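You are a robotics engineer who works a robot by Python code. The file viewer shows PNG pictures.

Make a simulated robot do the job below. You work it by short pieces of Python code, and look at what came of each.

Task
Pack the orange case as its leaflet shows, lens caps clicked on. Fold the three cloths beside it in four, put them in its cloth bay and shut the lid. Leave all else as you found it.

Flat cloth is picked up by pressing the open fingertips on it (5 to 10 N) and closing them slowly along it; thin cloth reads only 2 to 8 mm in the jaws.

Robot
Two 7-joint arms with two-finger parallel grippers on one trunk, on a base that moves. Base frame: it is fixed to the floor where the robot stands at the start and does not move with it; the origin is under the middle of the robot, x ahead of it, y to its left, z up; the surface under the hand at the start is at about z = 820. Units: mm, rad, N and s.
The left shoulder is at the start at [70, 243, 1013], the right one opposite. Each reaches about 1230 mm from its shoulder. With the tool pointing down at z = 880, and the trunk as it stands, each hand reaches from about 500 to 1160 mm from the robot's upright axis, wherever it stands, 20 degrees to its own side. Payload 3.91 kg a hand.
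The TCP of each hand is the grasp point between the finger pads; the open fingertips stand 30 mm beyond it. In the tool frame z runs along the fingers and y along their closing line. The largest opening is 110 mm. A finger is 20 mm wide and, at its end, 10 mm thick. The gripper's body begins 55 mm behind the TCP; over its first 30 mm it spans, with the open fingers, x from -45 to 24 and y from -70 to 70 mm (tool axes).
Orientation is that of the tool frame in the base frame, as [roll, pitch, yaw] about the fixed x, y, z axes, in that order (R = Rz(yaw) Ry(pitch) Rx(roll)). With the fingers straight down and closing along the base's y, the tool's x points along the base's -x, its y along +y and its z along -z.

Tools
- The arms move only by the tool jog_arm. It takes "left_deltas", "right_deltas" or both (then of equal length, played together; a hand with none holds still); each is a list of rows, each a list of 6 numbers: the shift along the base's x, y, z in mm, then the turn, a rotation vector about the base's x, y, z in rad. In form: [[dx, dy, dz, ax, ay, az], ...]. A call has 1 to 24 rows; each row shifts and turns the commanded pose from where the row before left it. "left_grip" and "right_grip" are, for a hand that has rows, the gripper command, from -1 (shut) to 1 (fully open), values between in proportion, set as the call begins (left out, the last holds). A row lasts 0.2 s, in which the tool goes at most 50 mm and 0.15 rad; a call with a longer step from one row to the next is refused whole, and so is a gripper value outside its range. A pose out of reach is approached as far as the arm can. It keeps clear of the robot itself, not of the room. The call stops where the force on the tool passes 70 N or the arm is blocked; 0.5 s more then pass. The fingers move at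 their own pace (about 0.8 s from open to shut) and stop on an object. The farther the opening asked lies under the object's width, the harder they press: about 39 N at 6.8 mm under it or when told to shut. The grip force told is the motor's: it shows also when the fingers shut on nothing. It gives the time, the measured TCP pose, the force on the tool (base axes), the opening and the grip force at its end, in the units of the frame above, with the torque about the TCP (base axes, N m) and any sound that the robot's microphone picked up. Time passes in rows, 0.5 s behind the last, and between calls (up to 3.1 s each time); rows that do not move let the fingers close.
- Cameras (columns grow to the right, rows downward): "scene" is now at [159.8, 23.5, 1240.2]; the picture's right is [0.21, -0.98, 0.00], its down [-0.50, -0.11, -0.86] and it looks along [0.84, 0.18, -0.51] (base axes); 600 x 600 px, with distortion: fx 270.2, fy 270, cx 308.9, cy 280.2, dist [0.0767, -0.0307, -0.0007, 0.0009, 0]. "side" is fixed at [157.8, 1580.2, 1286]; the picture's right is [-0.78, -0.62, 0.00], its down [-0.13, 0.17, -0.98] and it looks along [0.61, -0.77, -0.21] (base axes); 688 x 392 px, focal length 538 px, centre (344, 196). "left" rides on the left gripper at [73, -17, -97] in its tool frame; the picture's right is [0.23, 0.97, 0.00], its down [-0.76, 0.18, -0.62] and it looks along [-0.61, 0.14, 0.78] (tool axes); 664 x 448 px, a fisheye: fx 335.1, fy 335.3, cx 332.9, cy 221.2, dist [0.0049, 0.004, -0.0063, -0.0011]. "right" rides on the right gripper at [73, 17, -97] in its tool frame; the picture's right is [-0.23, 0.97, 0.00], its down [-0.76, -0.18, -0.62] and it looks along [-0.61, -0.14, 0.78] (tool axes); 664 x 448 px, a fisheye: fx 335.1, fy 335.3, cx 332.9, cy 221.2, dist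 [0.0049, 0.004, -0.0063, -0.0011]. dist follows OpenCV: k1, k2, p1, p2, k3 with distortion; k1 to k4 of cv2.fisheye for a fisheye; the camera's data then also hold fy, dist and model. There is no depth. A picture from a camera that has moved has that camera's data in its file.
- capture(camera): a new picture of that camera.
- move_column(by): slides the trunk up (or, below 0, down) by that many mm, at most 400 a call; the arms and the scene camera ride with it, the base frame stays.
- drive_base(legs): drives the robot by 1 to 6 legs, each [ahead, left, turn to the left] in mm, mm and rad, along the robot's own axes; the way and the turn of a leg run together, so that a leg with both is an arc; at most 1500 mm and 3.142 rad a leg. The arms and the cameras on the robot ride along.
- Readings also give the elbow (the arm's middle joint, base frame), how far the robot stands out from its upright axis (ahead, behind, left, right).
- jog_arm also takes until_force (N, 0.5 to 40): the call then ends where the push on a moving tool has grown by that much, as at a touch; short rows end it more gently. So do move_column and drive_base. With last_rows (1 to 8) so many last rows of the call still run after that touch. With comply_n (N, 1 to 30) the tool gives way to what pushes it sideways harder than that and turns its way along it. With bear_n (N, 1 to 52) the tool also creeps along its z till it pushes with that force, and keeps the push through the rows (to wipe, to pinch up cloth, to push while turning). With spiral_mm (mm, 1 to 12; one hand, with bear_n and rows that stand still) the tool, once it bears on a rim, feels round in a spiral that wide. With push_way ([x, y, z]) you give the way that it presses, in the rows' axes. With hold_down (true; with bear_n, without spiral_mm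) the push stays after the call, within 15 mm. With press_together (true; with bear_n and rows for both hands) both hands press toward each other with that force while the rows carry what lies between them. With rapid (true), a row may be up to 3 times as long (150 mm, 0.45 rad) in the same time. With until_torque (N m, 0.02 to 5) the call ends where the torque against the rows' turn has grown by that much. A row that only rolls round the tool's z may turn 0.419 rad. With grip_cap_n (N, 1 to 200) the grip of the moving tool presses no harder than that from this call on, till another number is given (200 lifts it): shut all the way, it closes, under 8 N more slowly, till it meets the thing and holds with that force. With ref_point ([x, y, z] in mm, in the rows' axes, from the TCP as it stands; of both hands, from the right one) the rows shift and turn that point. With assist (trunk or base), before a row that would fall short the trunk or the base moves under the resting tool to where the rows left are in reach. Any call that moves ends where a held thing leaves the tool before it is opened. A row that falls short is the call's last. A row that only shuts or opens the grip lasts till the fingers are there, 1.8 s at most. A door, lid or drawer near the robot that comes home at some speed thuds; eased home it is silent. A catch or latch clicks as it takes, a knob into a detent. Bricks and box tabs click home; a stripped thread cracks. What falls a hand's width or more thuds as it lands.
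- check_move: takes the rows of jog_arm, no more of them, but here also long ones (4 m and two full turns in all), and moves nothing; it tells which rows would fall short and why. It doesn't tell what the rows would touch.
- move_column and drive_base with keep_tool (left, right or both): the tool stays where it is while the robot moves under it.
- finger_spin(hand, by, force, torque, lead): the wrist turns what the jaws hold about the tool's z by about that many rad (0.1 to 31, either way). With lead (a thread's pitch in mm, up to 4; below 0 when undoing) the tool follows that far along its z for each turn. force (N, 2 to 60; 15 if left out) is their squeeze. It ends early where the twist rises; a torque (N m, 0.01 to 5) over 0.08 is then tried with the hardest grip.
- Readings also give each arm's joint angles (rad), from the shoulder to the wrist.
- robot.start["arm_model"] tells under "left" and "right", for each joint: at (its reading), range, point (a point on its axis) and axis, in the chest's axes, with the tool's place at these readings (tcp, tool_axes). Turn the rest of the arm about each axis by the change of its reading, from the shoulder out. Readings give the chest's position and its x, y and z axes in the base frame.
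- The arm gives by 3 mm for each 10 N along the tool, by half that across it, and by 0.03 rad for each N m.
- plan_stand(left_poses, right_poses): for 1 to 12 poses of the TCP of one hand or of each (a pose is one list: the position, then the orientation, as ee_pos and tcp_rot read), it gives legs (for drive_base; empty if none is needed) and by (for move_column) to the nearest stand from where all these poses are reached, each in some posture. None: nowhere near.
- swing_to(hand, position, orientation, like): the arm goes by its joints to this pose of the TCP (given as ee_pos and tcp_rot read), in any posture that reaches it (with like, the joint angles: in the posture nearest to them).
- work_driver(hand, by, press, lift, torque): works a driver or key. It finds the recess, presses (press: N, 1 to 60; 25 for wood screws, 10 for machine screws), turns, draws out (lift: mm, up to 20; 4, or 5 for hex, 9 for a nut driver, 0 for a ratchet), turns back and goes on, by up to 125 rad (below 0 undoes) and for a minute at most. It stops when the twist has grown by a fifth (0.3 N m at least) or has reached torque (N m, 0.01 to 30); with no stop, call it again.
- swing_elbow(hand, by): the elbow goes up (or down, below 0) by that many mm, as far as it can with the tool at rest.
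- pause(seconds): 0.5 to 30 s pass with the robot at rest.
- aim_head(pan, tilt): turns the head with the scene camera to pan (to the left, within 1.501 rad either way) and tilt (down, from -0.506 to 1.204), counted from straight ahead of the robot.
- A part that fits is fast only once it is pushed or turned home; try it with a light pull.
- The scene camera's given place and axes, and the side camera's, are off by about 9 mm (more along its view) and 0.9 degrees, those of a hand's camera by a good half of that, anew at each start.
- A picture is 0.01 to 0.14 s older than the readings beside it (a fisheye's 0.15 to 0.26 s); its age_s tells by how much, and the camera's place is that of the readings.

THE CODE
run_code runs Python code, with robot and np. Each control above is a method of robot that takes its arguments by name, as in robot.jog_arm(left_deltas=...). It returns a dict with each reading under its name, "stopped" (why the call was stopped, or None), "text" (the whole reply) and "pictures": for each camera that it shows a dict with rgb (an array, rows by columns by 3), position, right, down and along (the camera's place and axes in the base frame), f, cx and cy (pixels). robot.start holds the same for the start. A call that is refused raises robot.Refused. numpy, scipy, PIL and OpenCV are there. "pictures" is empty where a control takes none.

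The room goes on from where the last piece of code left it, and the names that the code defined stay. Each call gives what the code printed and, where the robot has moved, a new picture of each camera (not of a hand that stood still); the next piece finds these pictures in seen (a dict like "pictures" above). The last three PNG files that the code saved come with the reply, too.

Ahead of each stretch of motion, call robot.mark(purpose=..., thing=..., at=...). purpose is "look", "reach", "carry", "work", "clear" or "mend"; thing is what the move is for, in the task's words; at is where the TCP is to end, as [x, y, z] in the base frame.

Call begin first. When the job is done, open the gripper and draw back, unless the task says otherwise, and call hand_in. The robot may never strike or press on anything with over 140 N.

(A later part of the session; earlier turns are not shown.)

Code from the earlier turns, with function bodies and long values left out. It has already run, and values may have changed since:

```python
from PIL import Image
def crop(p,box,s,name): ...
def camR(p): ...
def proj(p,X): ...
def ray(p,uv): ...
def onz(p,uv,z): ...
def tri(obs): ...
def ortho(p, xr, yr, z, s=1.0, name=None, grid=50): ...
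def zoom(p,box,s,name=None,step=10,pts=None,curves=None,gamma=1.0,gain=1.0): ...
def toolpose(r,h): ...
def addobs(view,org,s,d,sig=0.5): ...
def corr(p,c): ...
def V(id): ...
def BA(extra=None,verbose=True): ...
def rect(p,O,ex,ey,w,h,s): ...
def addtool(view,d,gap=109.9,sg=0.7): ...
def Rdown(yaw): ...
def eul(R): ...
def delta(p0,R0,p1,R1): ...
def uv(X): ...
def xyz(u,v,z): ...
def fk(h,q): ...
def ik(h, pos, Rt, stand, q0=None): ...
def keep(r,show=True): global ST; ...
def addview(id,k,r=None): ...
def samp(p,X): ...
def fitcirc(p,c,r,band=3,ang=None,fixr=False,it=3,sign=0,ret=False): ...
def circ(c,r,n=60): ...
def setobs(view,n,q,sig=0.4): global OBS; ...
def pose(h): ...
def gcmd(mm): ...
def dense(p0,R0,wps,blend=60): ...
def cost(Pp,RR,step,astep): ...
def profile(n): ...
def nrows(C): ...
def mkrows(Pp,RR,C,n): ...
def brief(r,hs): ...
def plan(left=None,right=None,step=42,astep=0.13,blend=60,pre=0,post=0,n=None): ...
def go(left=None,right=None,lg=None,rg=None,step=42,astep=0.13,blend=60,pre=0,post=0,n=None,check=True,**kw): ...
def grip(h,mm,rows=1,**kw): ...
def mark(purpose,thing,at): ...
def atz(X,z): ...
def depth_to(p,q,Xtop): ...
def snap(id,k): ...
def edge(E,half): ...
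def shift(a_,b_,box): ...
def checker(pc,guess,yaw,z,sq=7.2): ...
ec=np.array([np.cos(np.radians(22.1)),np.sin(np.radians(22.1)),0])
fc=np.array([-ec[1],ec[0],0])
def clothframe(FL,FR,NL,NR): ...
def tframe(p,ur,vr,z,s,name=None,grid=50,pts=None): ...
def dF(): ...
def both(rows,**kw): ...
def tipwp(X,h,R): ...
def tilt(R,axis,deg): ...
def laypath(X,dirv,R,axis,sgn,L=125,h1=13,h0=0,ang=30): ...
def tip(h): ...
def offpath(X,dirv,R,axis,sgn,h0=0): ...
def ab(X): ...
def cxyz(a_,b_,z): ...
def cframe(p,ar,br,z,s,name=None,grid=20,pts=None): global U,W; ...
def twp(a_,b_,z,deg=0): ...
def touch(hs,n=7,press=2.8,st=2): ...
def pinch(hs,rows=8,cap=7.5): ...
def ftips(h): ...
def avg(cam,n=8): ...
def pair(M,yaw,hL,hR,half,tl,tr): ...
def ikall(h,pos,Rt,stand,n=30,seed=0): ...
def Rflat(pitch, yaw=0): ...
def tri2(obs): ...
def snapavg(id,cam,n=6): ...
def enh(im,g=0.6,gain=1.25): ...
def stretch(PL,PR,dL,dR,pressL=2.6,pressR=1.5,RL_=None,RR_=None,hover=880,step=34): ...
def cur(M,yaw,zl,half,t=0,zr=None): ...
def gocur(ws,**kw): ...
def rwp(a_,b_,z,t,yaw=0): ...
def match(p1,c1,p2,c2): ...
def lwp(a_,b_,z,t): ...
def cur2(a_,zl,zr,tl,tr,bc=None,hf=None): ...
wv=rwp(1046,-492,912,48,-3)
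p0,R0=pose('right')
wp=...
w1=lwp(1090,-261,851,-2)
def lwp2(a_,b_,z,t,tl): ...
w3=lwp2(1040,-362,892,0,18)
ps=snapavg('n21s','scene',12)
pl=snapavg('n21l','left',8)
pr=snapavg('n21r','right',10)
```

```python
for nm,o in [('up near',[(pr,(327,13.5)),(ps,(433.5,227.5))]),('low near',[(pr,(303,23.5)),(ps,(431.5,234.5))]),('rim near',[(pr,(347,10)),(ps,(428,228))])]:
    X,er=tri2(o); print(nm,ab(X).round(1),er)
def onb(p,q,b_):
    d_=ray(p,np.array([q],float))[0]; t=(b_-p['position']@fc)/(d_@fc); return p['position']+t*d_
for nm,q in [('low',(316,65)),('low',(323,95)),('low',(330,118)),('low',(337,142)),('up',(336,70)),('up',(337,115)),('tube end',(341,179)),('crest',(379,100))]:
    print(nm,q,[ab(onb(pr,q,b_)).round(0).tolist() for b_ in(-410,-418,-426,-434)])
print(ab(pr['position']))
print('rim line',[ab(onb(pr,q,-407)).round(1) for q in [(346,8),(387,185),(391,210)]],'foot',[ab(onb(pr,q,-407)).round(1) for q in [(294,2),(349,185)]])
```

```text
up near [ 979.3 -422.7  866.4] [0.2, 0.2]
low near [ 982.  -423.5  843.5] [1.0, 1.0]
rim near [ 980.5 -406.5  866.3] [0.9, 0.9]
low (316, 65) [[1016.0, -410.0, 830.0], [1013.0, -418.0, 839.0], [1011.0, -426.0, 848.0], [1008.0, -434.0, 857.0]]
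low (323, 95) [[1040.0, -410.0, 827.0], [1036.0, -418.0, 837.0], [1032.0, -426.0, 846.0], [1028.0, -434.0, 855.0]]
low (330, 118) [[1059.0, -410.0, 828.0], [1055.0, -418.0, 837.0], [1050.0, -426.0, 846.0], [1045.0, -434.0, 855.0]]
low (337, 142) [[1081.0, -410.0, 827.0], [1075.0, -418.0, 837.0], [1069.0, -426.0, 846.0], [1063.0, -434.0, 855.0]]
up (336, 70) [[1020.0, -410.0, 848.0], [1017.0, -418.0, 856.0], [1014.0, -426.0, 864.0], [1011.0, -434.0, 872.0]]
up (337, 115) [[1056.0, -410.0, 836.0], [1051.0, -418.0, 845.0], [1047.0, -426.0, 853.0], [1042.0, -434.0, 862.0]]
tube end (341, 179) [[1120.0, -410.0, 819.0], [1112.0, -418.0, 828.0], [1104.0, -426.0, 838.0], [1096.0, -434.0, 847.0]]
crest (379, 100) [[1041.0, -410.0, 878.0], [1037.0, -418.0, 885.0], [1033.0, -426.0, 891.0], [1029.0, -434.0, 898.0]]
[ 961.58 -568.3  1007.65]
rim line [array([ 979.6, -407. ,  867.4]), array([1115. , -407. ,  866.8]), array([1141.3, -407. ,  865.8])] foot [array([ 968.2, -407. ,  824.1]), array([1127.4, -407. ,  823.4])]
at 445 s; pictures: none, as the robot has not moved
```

```python
def rc(a_,cb,cz,g,t=55,yaw=-6):
    return rwp(a_,cb+g/2*np.cos(np.radians(t)),cz+g/2*np.sin(np.radians(t)),t,yaw)
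wp=[rc(1045,-462,852,40),rc(1044,-446,838,40),rc(1043,-430,834,40),rc(1043,-415,834.5,40)]
wp2=[rc(1043,-418,843,40),rc(1043,-419,853,40)]
print(robot.check_move(**plan(None,wp+wp2,step=14,blend=6))['text'][:300])
mark('reach','teal cloth',wp[-1][0])
r=go(right=wp[:2],rg=40,step=26,blend=10)
r=go(right=wp[2:],step=6,blend=6,until_force=3)
print(ab(np.array(ftips('right'))).round(1))
ps=snapavg('n22s','scene',12); pr=snapavg('n22r','right',10)
zoom(enh(ps['rgb'],0.6,1.5),(390,195,480,255),13,'b.png',step=5)
zoom(enh(pr['rgb'],0.6,1.35),(180,0,500,300),3.4,'a.png',step=10)
```

```text
every row is in reach
right uv [1057.6 -420.5  872.1] xyz [1137.6  -33.4  872.1] rot [54.69  0.11 16.31] gap 40.2 gF 0.0 F [0.4, -0.8, -0.1] T [0.12, 0.01, -0.04] elbow [ 542. -633.  947.] q [1.356, 0.918, -1.216, 1.155, -0.848, 1.421, -2.902]
t 446.5 stopped: None | ["right joints allow a turn about the tool's z of: [6.283, -0.175]"]
right uv [1056.1 -408.3  868.4] xyz [1132.1  -22.5  868.4] rot [55.32  0.17 15.9 ] gap 40.2 gF 0.3 F [0.0, -0.1, 0.7] T [-0.01, 0.0, 0.01] elbow [ 541. -632.  943.] q [1.342, 0.92, -1.208, 1.182, -0.846, 1.393, -2.885]
t 448.1 stopped: stopped in row 5 (right hand): the force on the tool changed by as much as was asked; the commanded pose now lies on the row's line, as far along as the tool got | ["right joints allow a turn about the tool's z of: [6.283, -0.175]", "stopped in row 5 (right hand): the force on the tool changed by as much as was asked; the commanded pose now lies on the row's line, as far along as the tool got"]
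[[1051.7 -434.7  834.8]
 [1051.1 -440.3  826.5]
 [1054.3 -412.   867.8]
 [1054.9 -406.3  876.1]
 [1031.8 -432.5  834.8]
 [1031.2 -438.2  826.6]
 [1034.4 -409.8  867.9]
 [1035.  -404.1  876.1]]
at 448 s; pictures: scene, right, side, b.png, a.png
```

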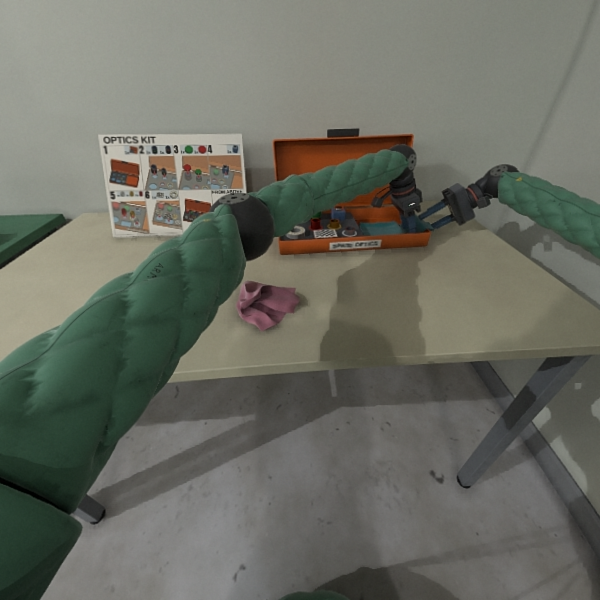

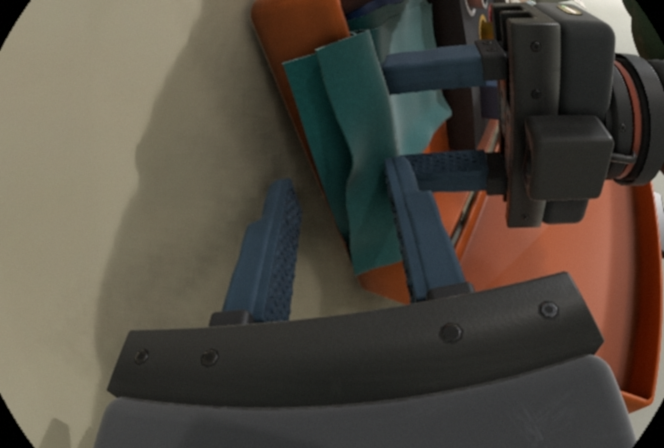

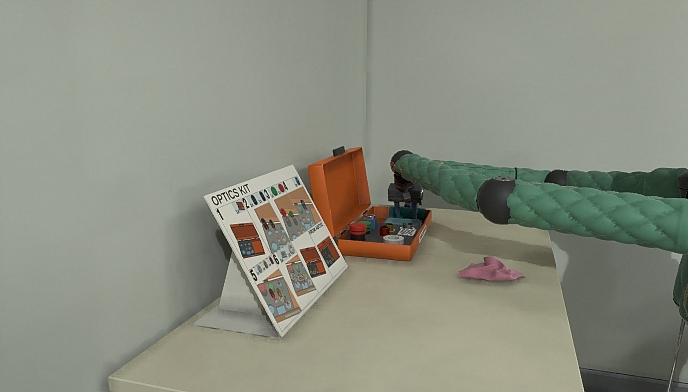

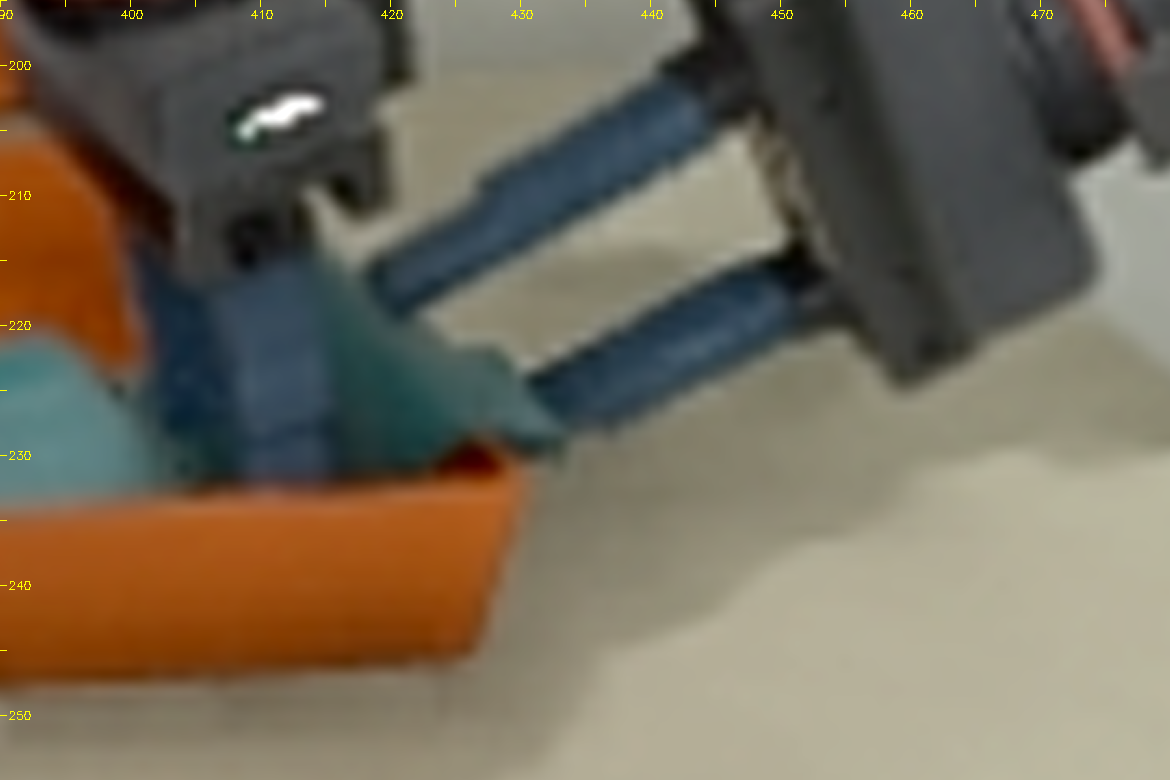

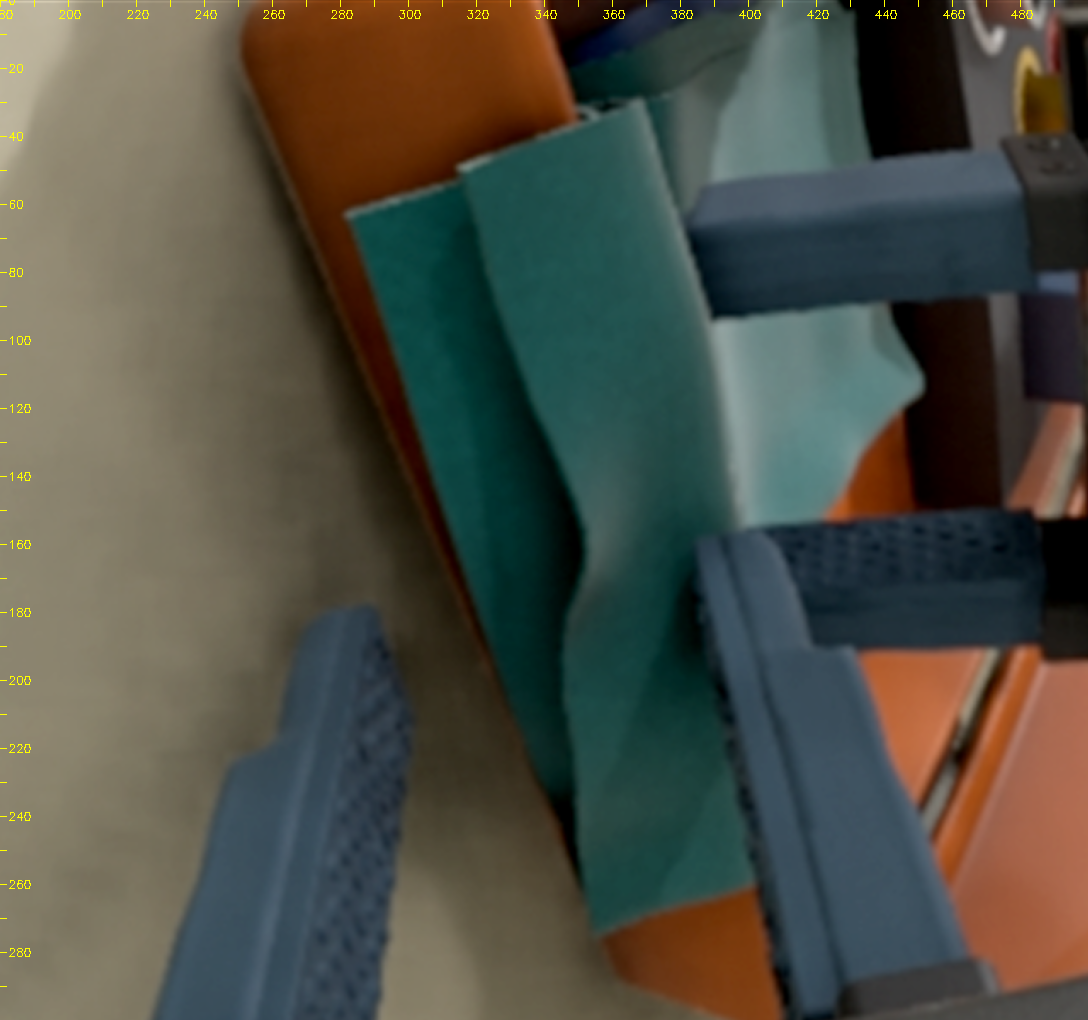

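```python
p21=V('n21r')
print('low'); match(pr,[(282,63),(297,110),(312,155),(325,195),(340,232)],p21,[(303,23),(316,65),(323,95),(330,118),(337,142)])
print('up'); match(pr,[(315,49),(332,105),(352,160),(347,205),(355,274)],p21,[(327,13),(336,70),(337,115),(341,179)])
for q in [(312,155),(325,195)]: print([ab(onb(pr,q,b_)).round(0).tolist() for b_ in(-410,-418,-426,-434)])
```

```text
low
(282, 63) [303.  23.] [ 980.7 -432.6  856.3] [0.8, 0.8]
(297, 110) [306.4  34. ] [ 982.9 -458.5  884.2] [0.0, 0.0]
(312, 155) [318.3  74.8] [1012.5 -438.5  861.1] [0.0, 0.0]
(325, 195) [332.8 127.5] [1074.2 -400.7  816.8] [0.0, 0.0]
(340, 232) [335.3 136.2] [1058.2 -434.4  855. ] [0.1, 0.1]
up
(315, 49) [327.9  19. ] [ 984.8 -407.6  850.9] [0.0, 0.0]
(332, 105) [332.6  48.2] [1000.5 -424.8  864.8] [0.0, 0.0]
(352, 160) [335.8  68.9] [1006.3 -445.9  884. ] [0.0, 0.0]
(347, 205) [336.8 107.1] [1032.9 -439.8  870.1] [0.0, 0.0]
(355, 274) [339.7 157.8] [1062.9 -449.4  870.6] [0.0, 0.0]
[[1037.0, -410.0, 830.0], [1030.0, -418.0, 838.0], [1023.0, -426.0, 847.0], [1016.0, -434.0, 856.0]]
[[1064.0, -410.0, 827.0], [1055.0, -418.0, 836.0], [1046.0, -426.0, 845.0], [1037.0, -434.0, 854.0]]
at 448 s; pictures: none, as the robot has not moved
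```

```python
r=go(right=[rc(1042,-434,835,58)],rg=58,step=8,post=0)
r=go(right=[rc(1042,-417,834.5,58)],step=6,until_force=3)
print(ab(np.array(ftips('right'))).round(1)[[0,4,2,6]], r['stopped'])
if not r['stopped']:
    r=go(right=[rc(1042,-419,843,58),rc(1042,-420,851,58)],step=6,blend=4)
ps=snapavg('n23s','scene',12); pr=snapavg('n23r','right',10)
zoom(enh(ps['rgb'],0.6,1.5),(390,195,480,255),13,'b.png',step=5)
zoom(enh(pr['rgb'],0.6,1.35),(180,0,500,320),3.2,'a.png',step=10)
```

```text
right uv [1054.8 -402.7  875.9] xyz [1128.9  -17.7  875.9] rot [54.92 -0.17 15.9 ] gap 58.1 gF 0.1 F [0.1, -0.1, -0.2] T [0.02, 0.02, 0.01] elbow [ 541. -633.  945.] q [1.349, 0.922, -1.208, 1.197, -0.855, 1.386, -2.871]
t 449.1 stopped: None | ["right joints allow a turn about the tool's z of: [6.283, -0.175]"]
right uv [1054.5 -386.4  875.3] xyz [1123.1   -2.4  875.3] rot [54.98 -0.11 16.42] gap 58.1 gF 0.2 F [0.3, 0.0, 0.3] T [-0.03, 0.0, 0.03] elbow [ 544. -630.  943.] q [1.346, 0.911, -1.206, 1.215, -0.86, 1.375, -2.857]
t 450.3 stopped: None | ["right joints allow a turn about the tool's z of: [6.283, -0.175]"]
[[1050.5 -417.9  834.3]
 [1030.6 -415.9  834.3]
 [1053.7 -384.7  881.9]
 [1033.8 -382.7  881.9]] None
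right uv [1054.7 -389.8  891. ] xyz [1124.4   -5.6  891. ] rot [55.1  0.  15.9] gap 58.1 gF 0.1 F [0.0, 0.1, 0.1] T [-0.02, 0.0, 0.0] elbow [ 544. -631.  949.] q [1.36, 0.915, -1.199, 1.215, -0.862, 1.384, -2.838]
t 451.4 stopped: None | ["right joints allow a turn about the tool's z of: [6.283, -0.175]"]
at 451 s; pictures: scene, right, side, b.png, a.png
```

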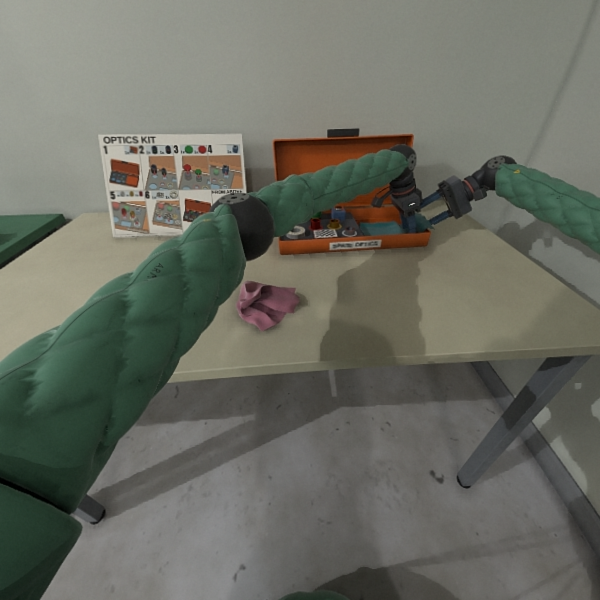

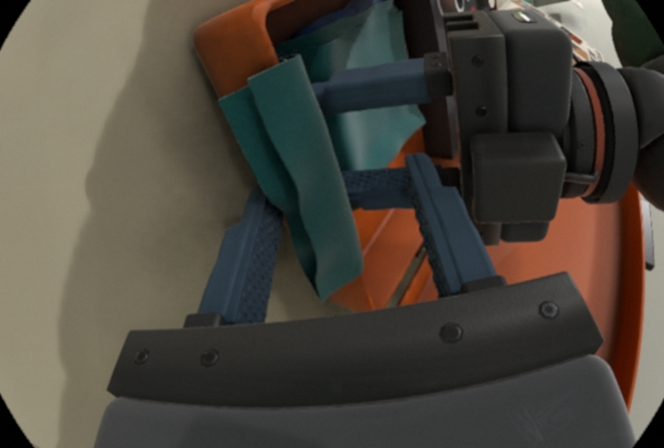

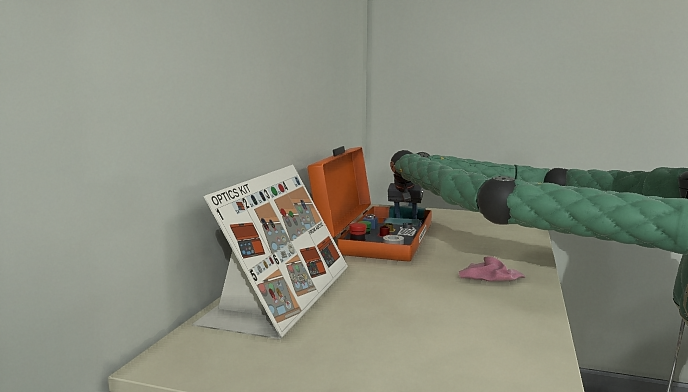

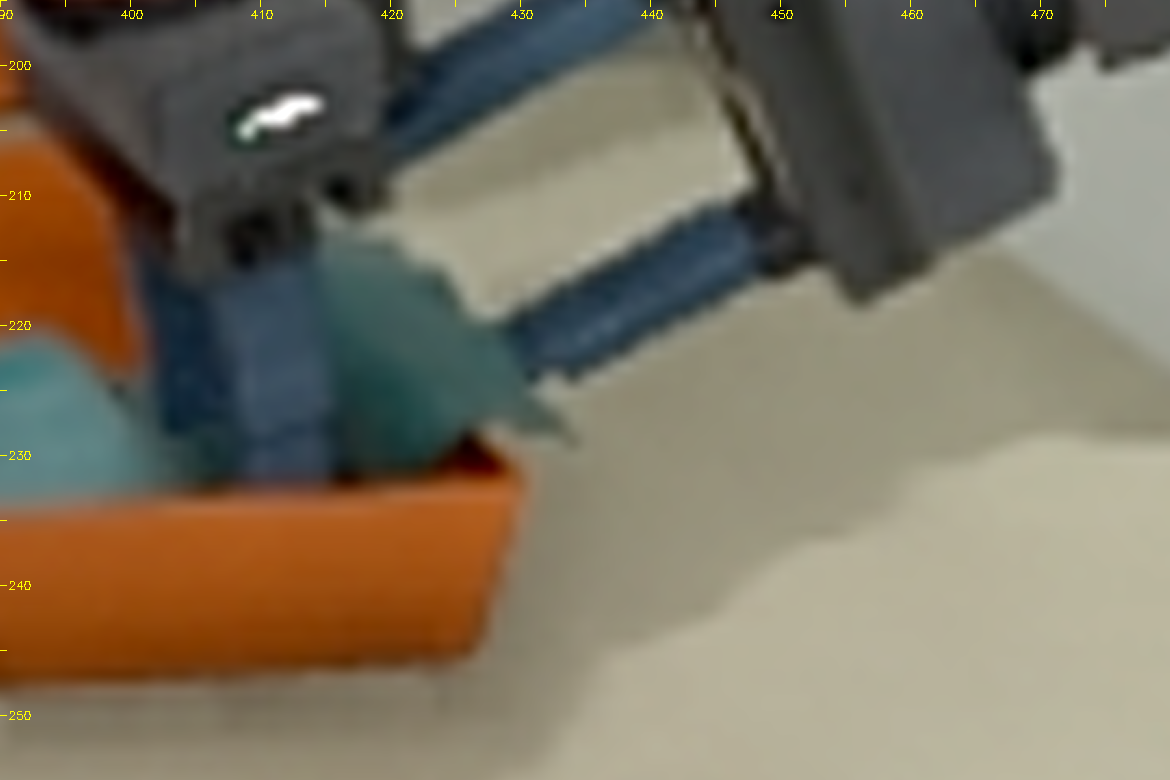

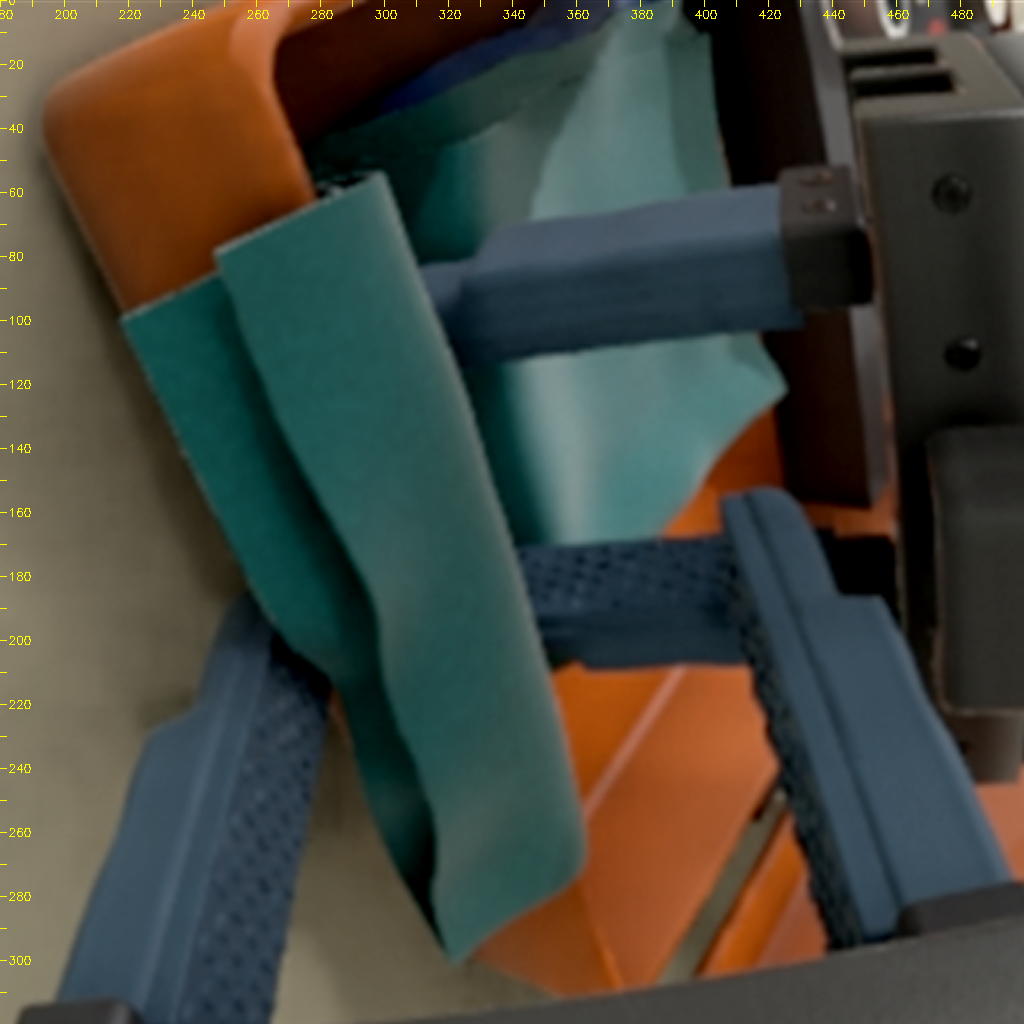

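```python
r=go(right=[rwp(1042,-409,877,55,-6)],rg=26,step=4,post=1)
r=go(right=[rc(1042,-414,871,26),rc(1042,-409,869,26)],step=4,blend=3,until_force=3)
print(ab(np.array(ftips('right'))).round(1)[[0,4,2,6]], r['stopped'])
ps=snapavg('n24s','scene',12); pr=snapavg('n24r','right',10)
zoom(enh(ps['rgb'],0.6,1.5),(390,195,480,255),13,'b.png',step=5)
zoom(enh(pr['rgb'],0.6,1.35),(180,0,500,320),3.2,'a.png',step=10)
```

```text
right uv [1054.3 -395.3  894.4] xyz [1125.9  -10.9  894.4] rot [55.1  0.  15.9] gap 26.2 gF 0.1 F [-0.1, 0.3, 0.2] T [-0.06, -0.02, -0.01] elbow [ 543. -632.  950.] q [1.363, 0.918, -1.196, 1.21, -0.86, 1.395, -2.84]
t 452.0 stopped: None | ["right joints allow a turn about the tool's z of: [6.283, -0.175]"]
right uv [1054.8 -388.   897.5] xyz [1123.9   -3.8  897.5] rot [55.21  0.11 16.42] gap 26.2 gF 0.1 F [0.2, 0.0, -0.2] T [0.03, 0.02, 0.02] elbow [ 547. -629.  951.] q [1.365, 0.909, -1.194, 1.211, -0.86, 1.398, -2.834]
t 453.3 stopped: None | ["right joints allow a turn about the tool's z of: [6.283, -0.175]"]
[[1051.5 -410.3  869.6]
 [1031.6 -408.3  869.6]
 [1053.  -395.4  891.1]
 [1033.1 -393.4  891.2]] None
at 453 s; pictures: scene, right, side, b.png, a.png
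```

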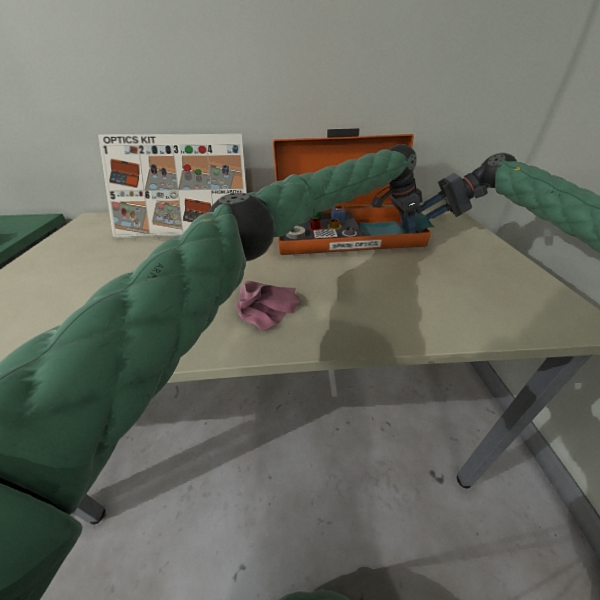

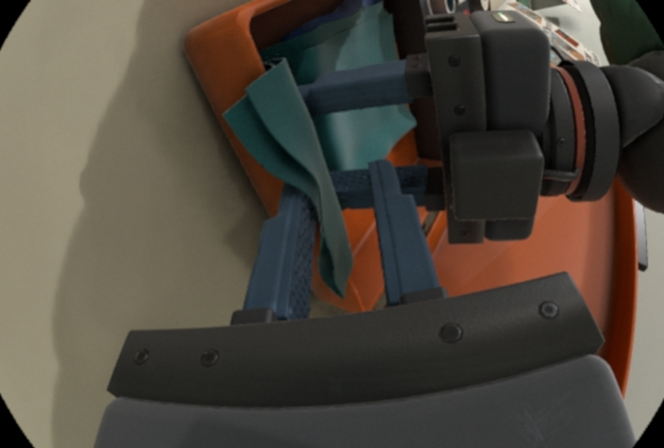

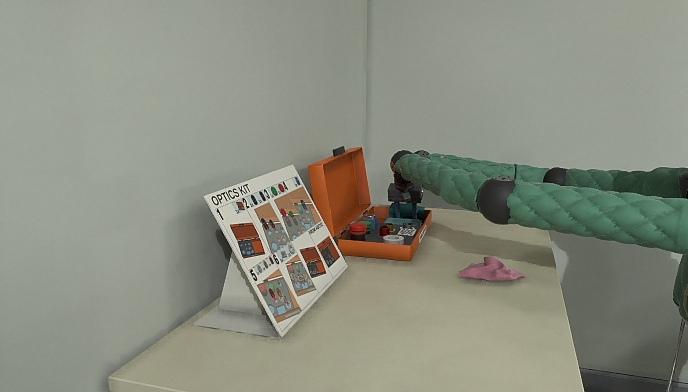

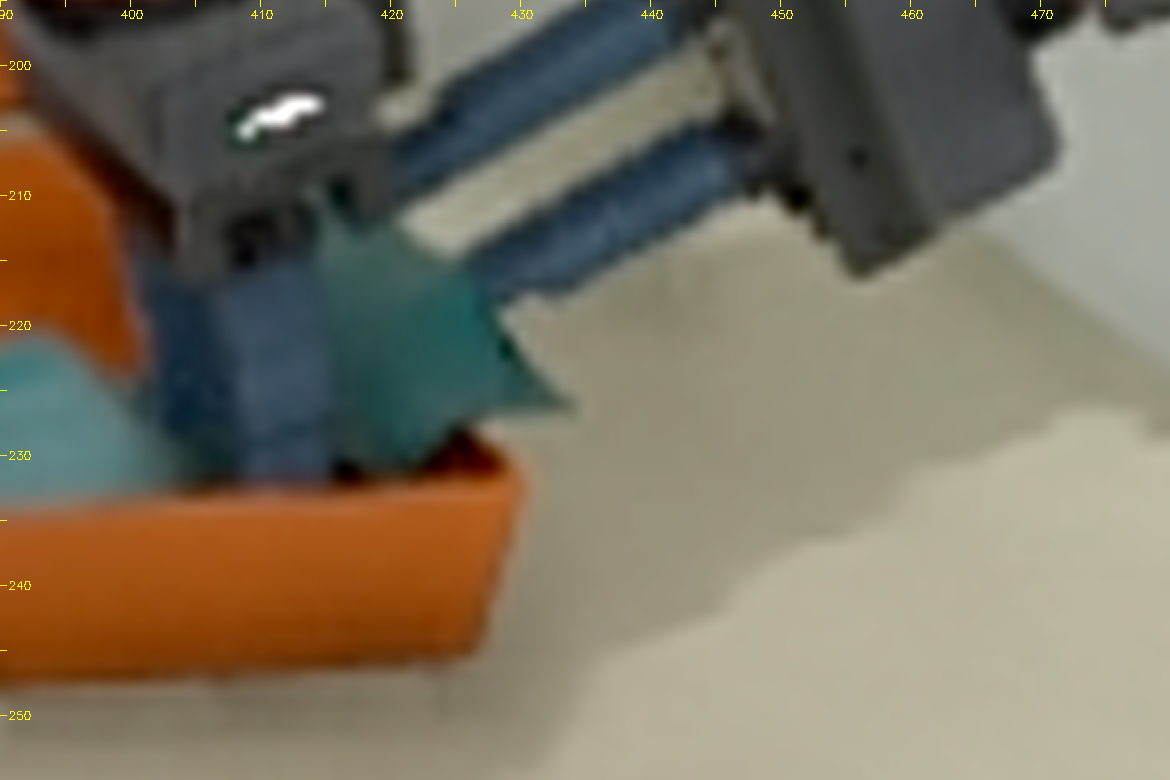

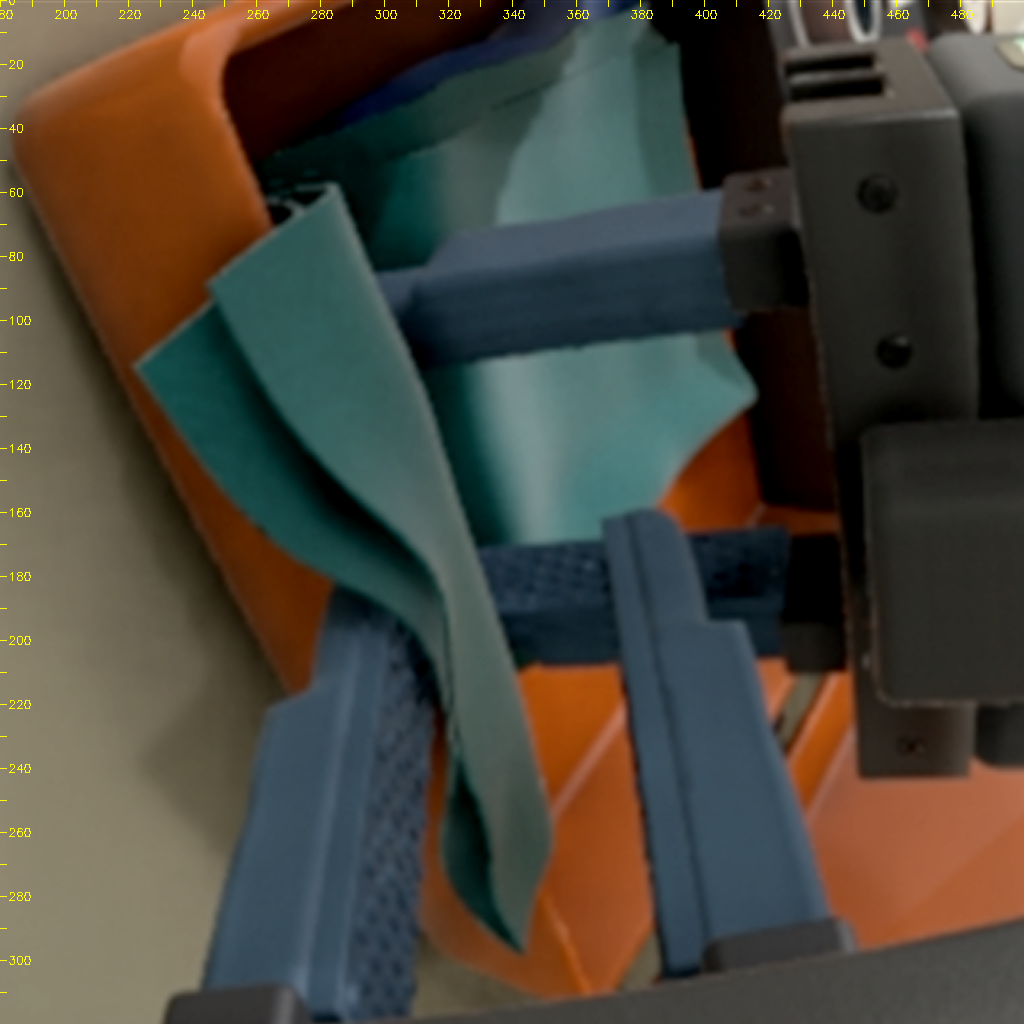

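```python
p0,R0=pose('right')
def ontool(p,q,y):
    d_=R0.T@ray(p,np.array([q],float))[0]; o=R0.T@(p['position']-p0); t=(y-o[1])/d_[1]; return o+t*d_
sg=np.sign((R0[:,1])[2]); print(sg)
P=[p0+R0@np.array([sx*10,sy*13.1,z_]) for sx in(1,-1) for sy in(1,-1) for z_ in(30,20,10)]
zoom(enh(pr['rgb'],0.6,1.35),(260,140,400,280),7,'a.png',step=10,pts=proj(pr,np.array(P)))
for q in [(298,188),(305,194),(312,203),(317,220),(319,200),(316,180),(330,180),(338,215)]:
    print(q,[ontool(pr,q,y).round(1) for y in(-sg*12,-sg*8,-sg*3)])
```

```text
1.0
(298, 188) [array([ 16. , -12. ,   9.4]), array([24.8, -8. , -5.3]), array([ 35.9,  -3. , -23.6])]
(305, 194) [array([  8.4, -12. ,  16.5]), array([18.3, -8. ,  0.8]), array([ 30.6,  -3. , -18.8])]
(312, 203) [array([ -1., -12.,  23.]), array([10.2, -8. ,  6.4]), array([ 24.3,  -3. , -14.3])]
(317, 220) [array([ -9.7, -12. ,  22. ]), array([ 2.7, -8. ,  5.5]), array([ 18.3,  -3. , -15. ])]
(319, 200) [array([-10.7, -12. ,  38.8]), array([ 1.9, -8. , 19.9]), array([17.7, -3. , -3.6])]
(316, 180) [array([ -3.5, -12. ,  46. ]), array([ 8.1, -8. , 26.1]), array([22.5, -3. ,  1.3])]
(330, 180) [array([-31. , -12. ,  89.5]), array([-15.5,  -8. ,  63.6]), array([ 3.8, -3. , 31.1])]
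(338, 215) [array([-54.6, -12. ,  82.6]), array([-35.8,  -8. ,  57.6]), array([-12.3,  -3. ,  26.3])]
at 453 s; pictures: a.png
```

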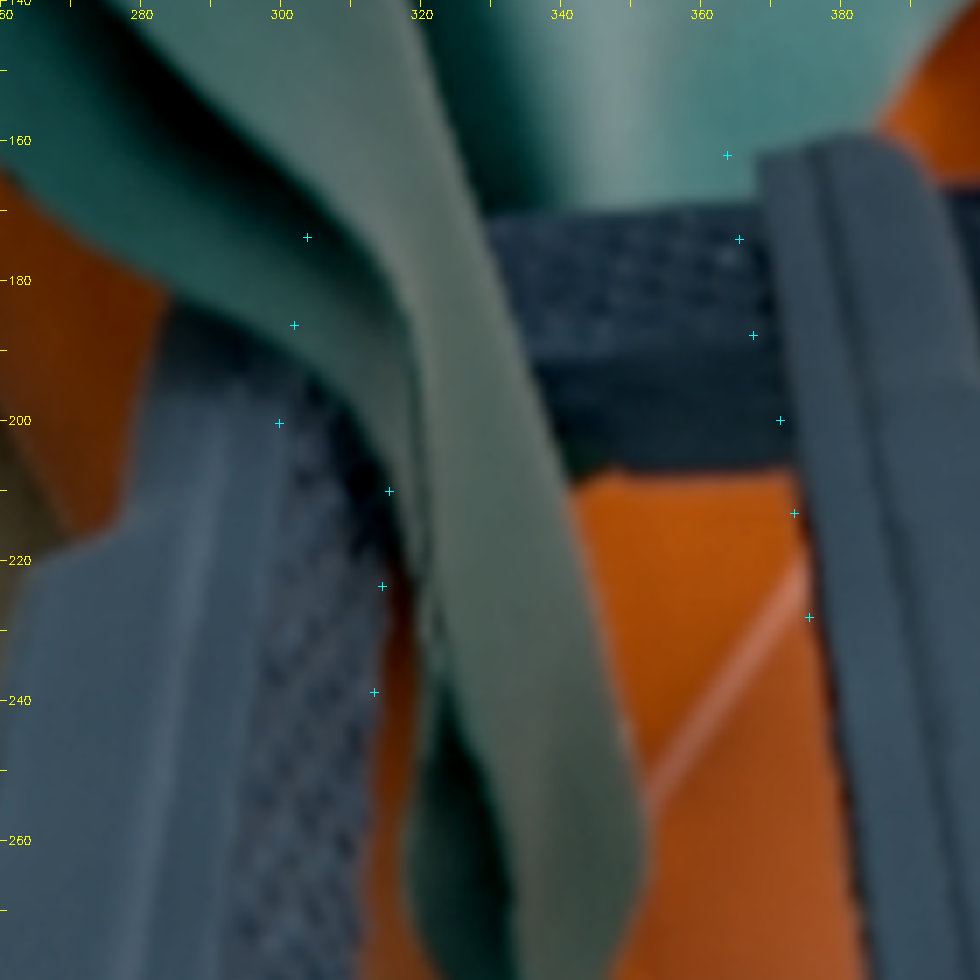

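```python
r=go(right=[rwp(1042,-403.5,877,55,-6)],rg=0,step=2,post=2,grip_cap_n=20)
pr=snapavg('n25r','right',8)
zoom(enh(pr['rgb'],0.6,1.35),(180,0,500,320),3.2,'a.png',step=10)
```

```text
right uv [1054.1 -389.2  894.1] xyz [1123.6   -5.2  894.1] rot [54.92 -0.11 16.08] gap 2.1 gF 22.6 F [0.2, -0.3, 0.2] T [0.02, 0.02, 0.02] elbow [ 544. -631.  949.] q [1.361, 0.915, -1.194, 1.216, -0.867, 1.389, -2.834]
t 454.4 stopped: None | ["right joints allow a turn about the tool's z of: [6.283, -0.175]"]
at 455 s; pictures: scene, right, side, a.png
```

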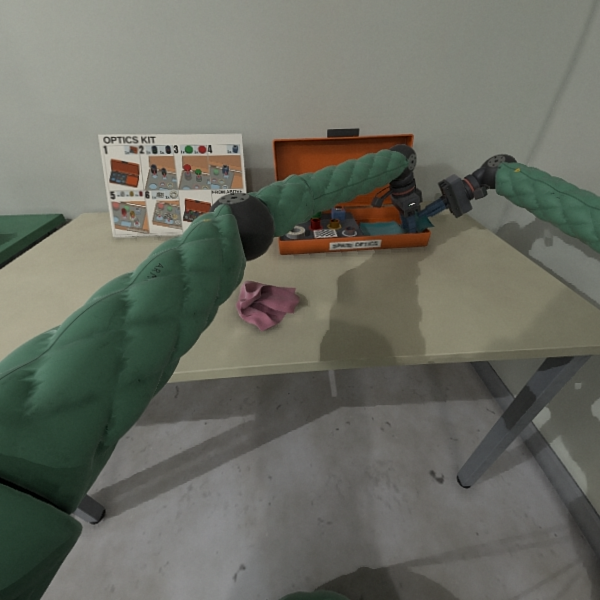

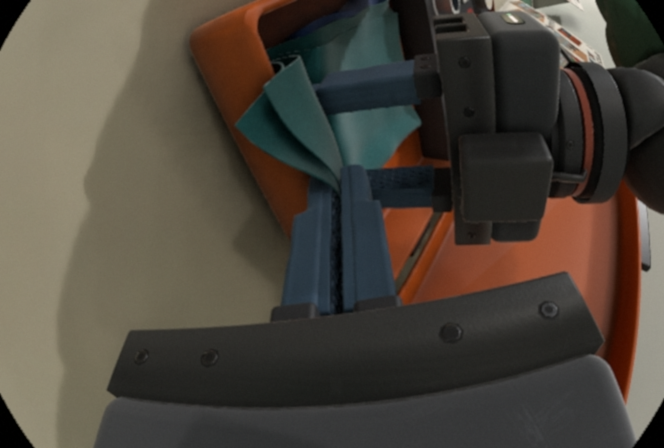

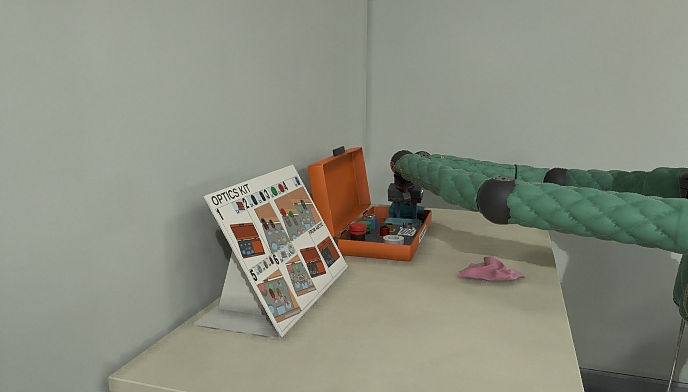

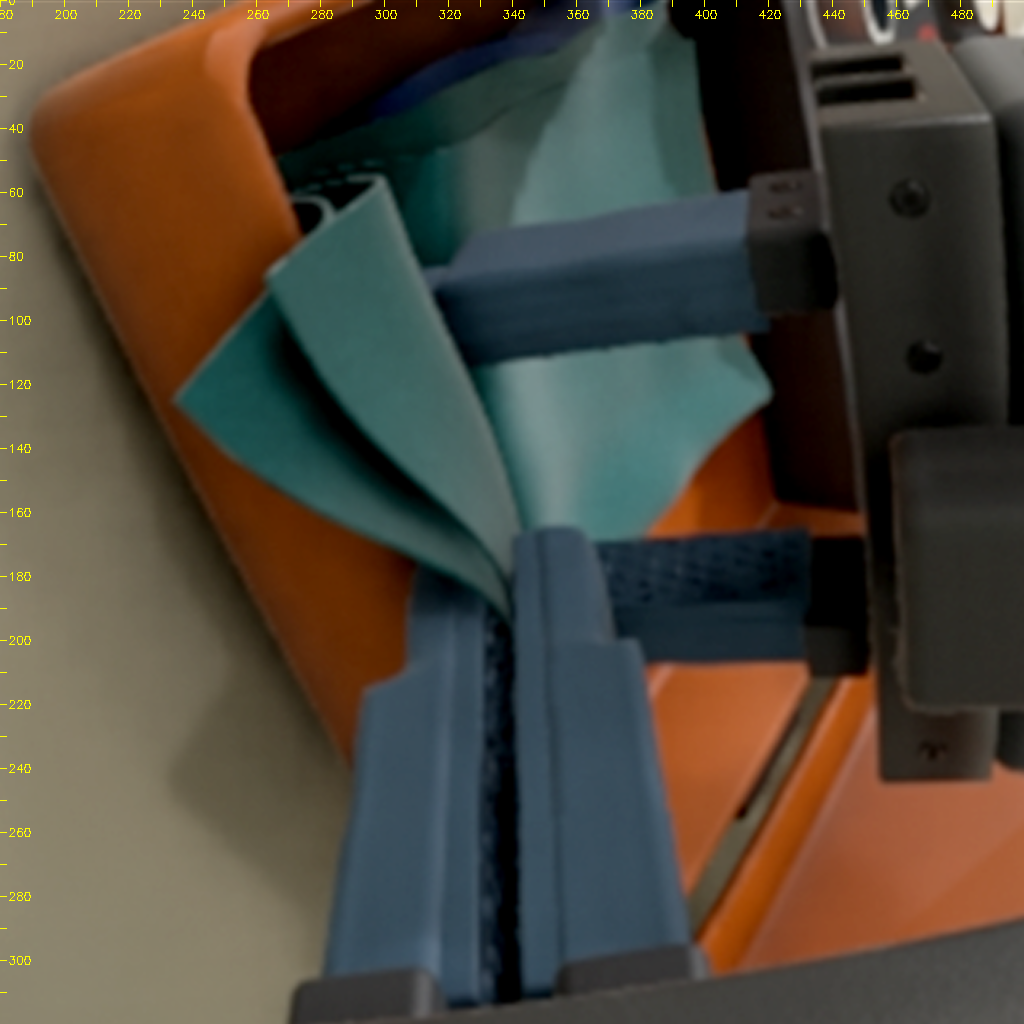

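```python
pl0,Rl0=pose('left')
mark('work','teal cloth',rwp(1043,-347,942,6)[0])
r=go(left=[(pl0-30*Rl0[:,2]+cxyz(0,6,0),Rl0),(pl0-75*Rl0[:,2]+cxyz(0,25,0),Rl0)],step=24,blend=15)
RL68=Rdown(np.radians(-68))
r=go(left=[(cxyz(1000,-200,1000),RL68),(xyz(775,110,1030),RL68)],right=[rwp(1043,-405,905,42,-4),rwp(1043,-380,932,22,-2),rwp(1043,-348,942,6)],step=42,astep=0.1,blend=40)
ps=snapavg('n26s','scene',12); pr=snapavg('n26r','right',10); pl=snapavg('n26l','left',10)
zoom(enh(ps['rgb'],0.6,1.5),(350,170,460,255),11,'b.png',step=5)
zoom(enh(pr['rgb'],0.6,1.35),(200,0,560,260),3.2,'a.png',step=10)
Image.fromarray(enh(cframe(pr,(950,1160),(-430,-200),840,4,None,grid=20),0.6,1.35)).save('c.png')
```

```text
left uv [1053.1 -284.3  929.3] xyz [1086.8   93.   929.3] rot [ -0.21 -20.11 -67.99] gap 46.2 gF 0.0 F [0.1, 0.1, 0.1] T [0.0, -0.01, -0.01] elbow [ 729.  174. 1059.] q [1.653, -0.091, -1.471, 0.871, 1.759, -1.388, -0.574]
t 456.2 stopped: None | ["left joints allow a turn about the tool's z of: [2.269, -3.665]"]
left uv [ 774.6  110.2 1030.6] xyz [ 690.2  368.5 1030.6] rot [  0.09  -0.17 -67.93] gap 46.2 gF 0.1 F [0.6, -0.3, 0.1] T [0.04, 0.06, 0.01] elbow [ 613.  582. 1143.] q [1.873, 0.702, -1.494, 2.002, 1.885, -1.71, -0.199]
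right uv [1055.2 -311.6  972. ] xyz [1098.1   68.1  972. ] rot [ 5.88  0.11 22.38] gap 2.1 gF 23.0 F [-0.2, 0.2, 0.0] T [0.01, -0.01, -0.01] elbow [ 611. -562. 1075.] q [1.717, 0.742, -1.501, 1.302, -1.426, 1.702, -2.604]
t 459.4 stopped: None | ["left joints allow a turn about the tool's z of: [2.793, -3.316]", "right joints allow a turn about the tool's z of: [5.585, -0.349]"]
at 460 s; pictures: scene, right, left, side, b.png, a.png, c.png
```

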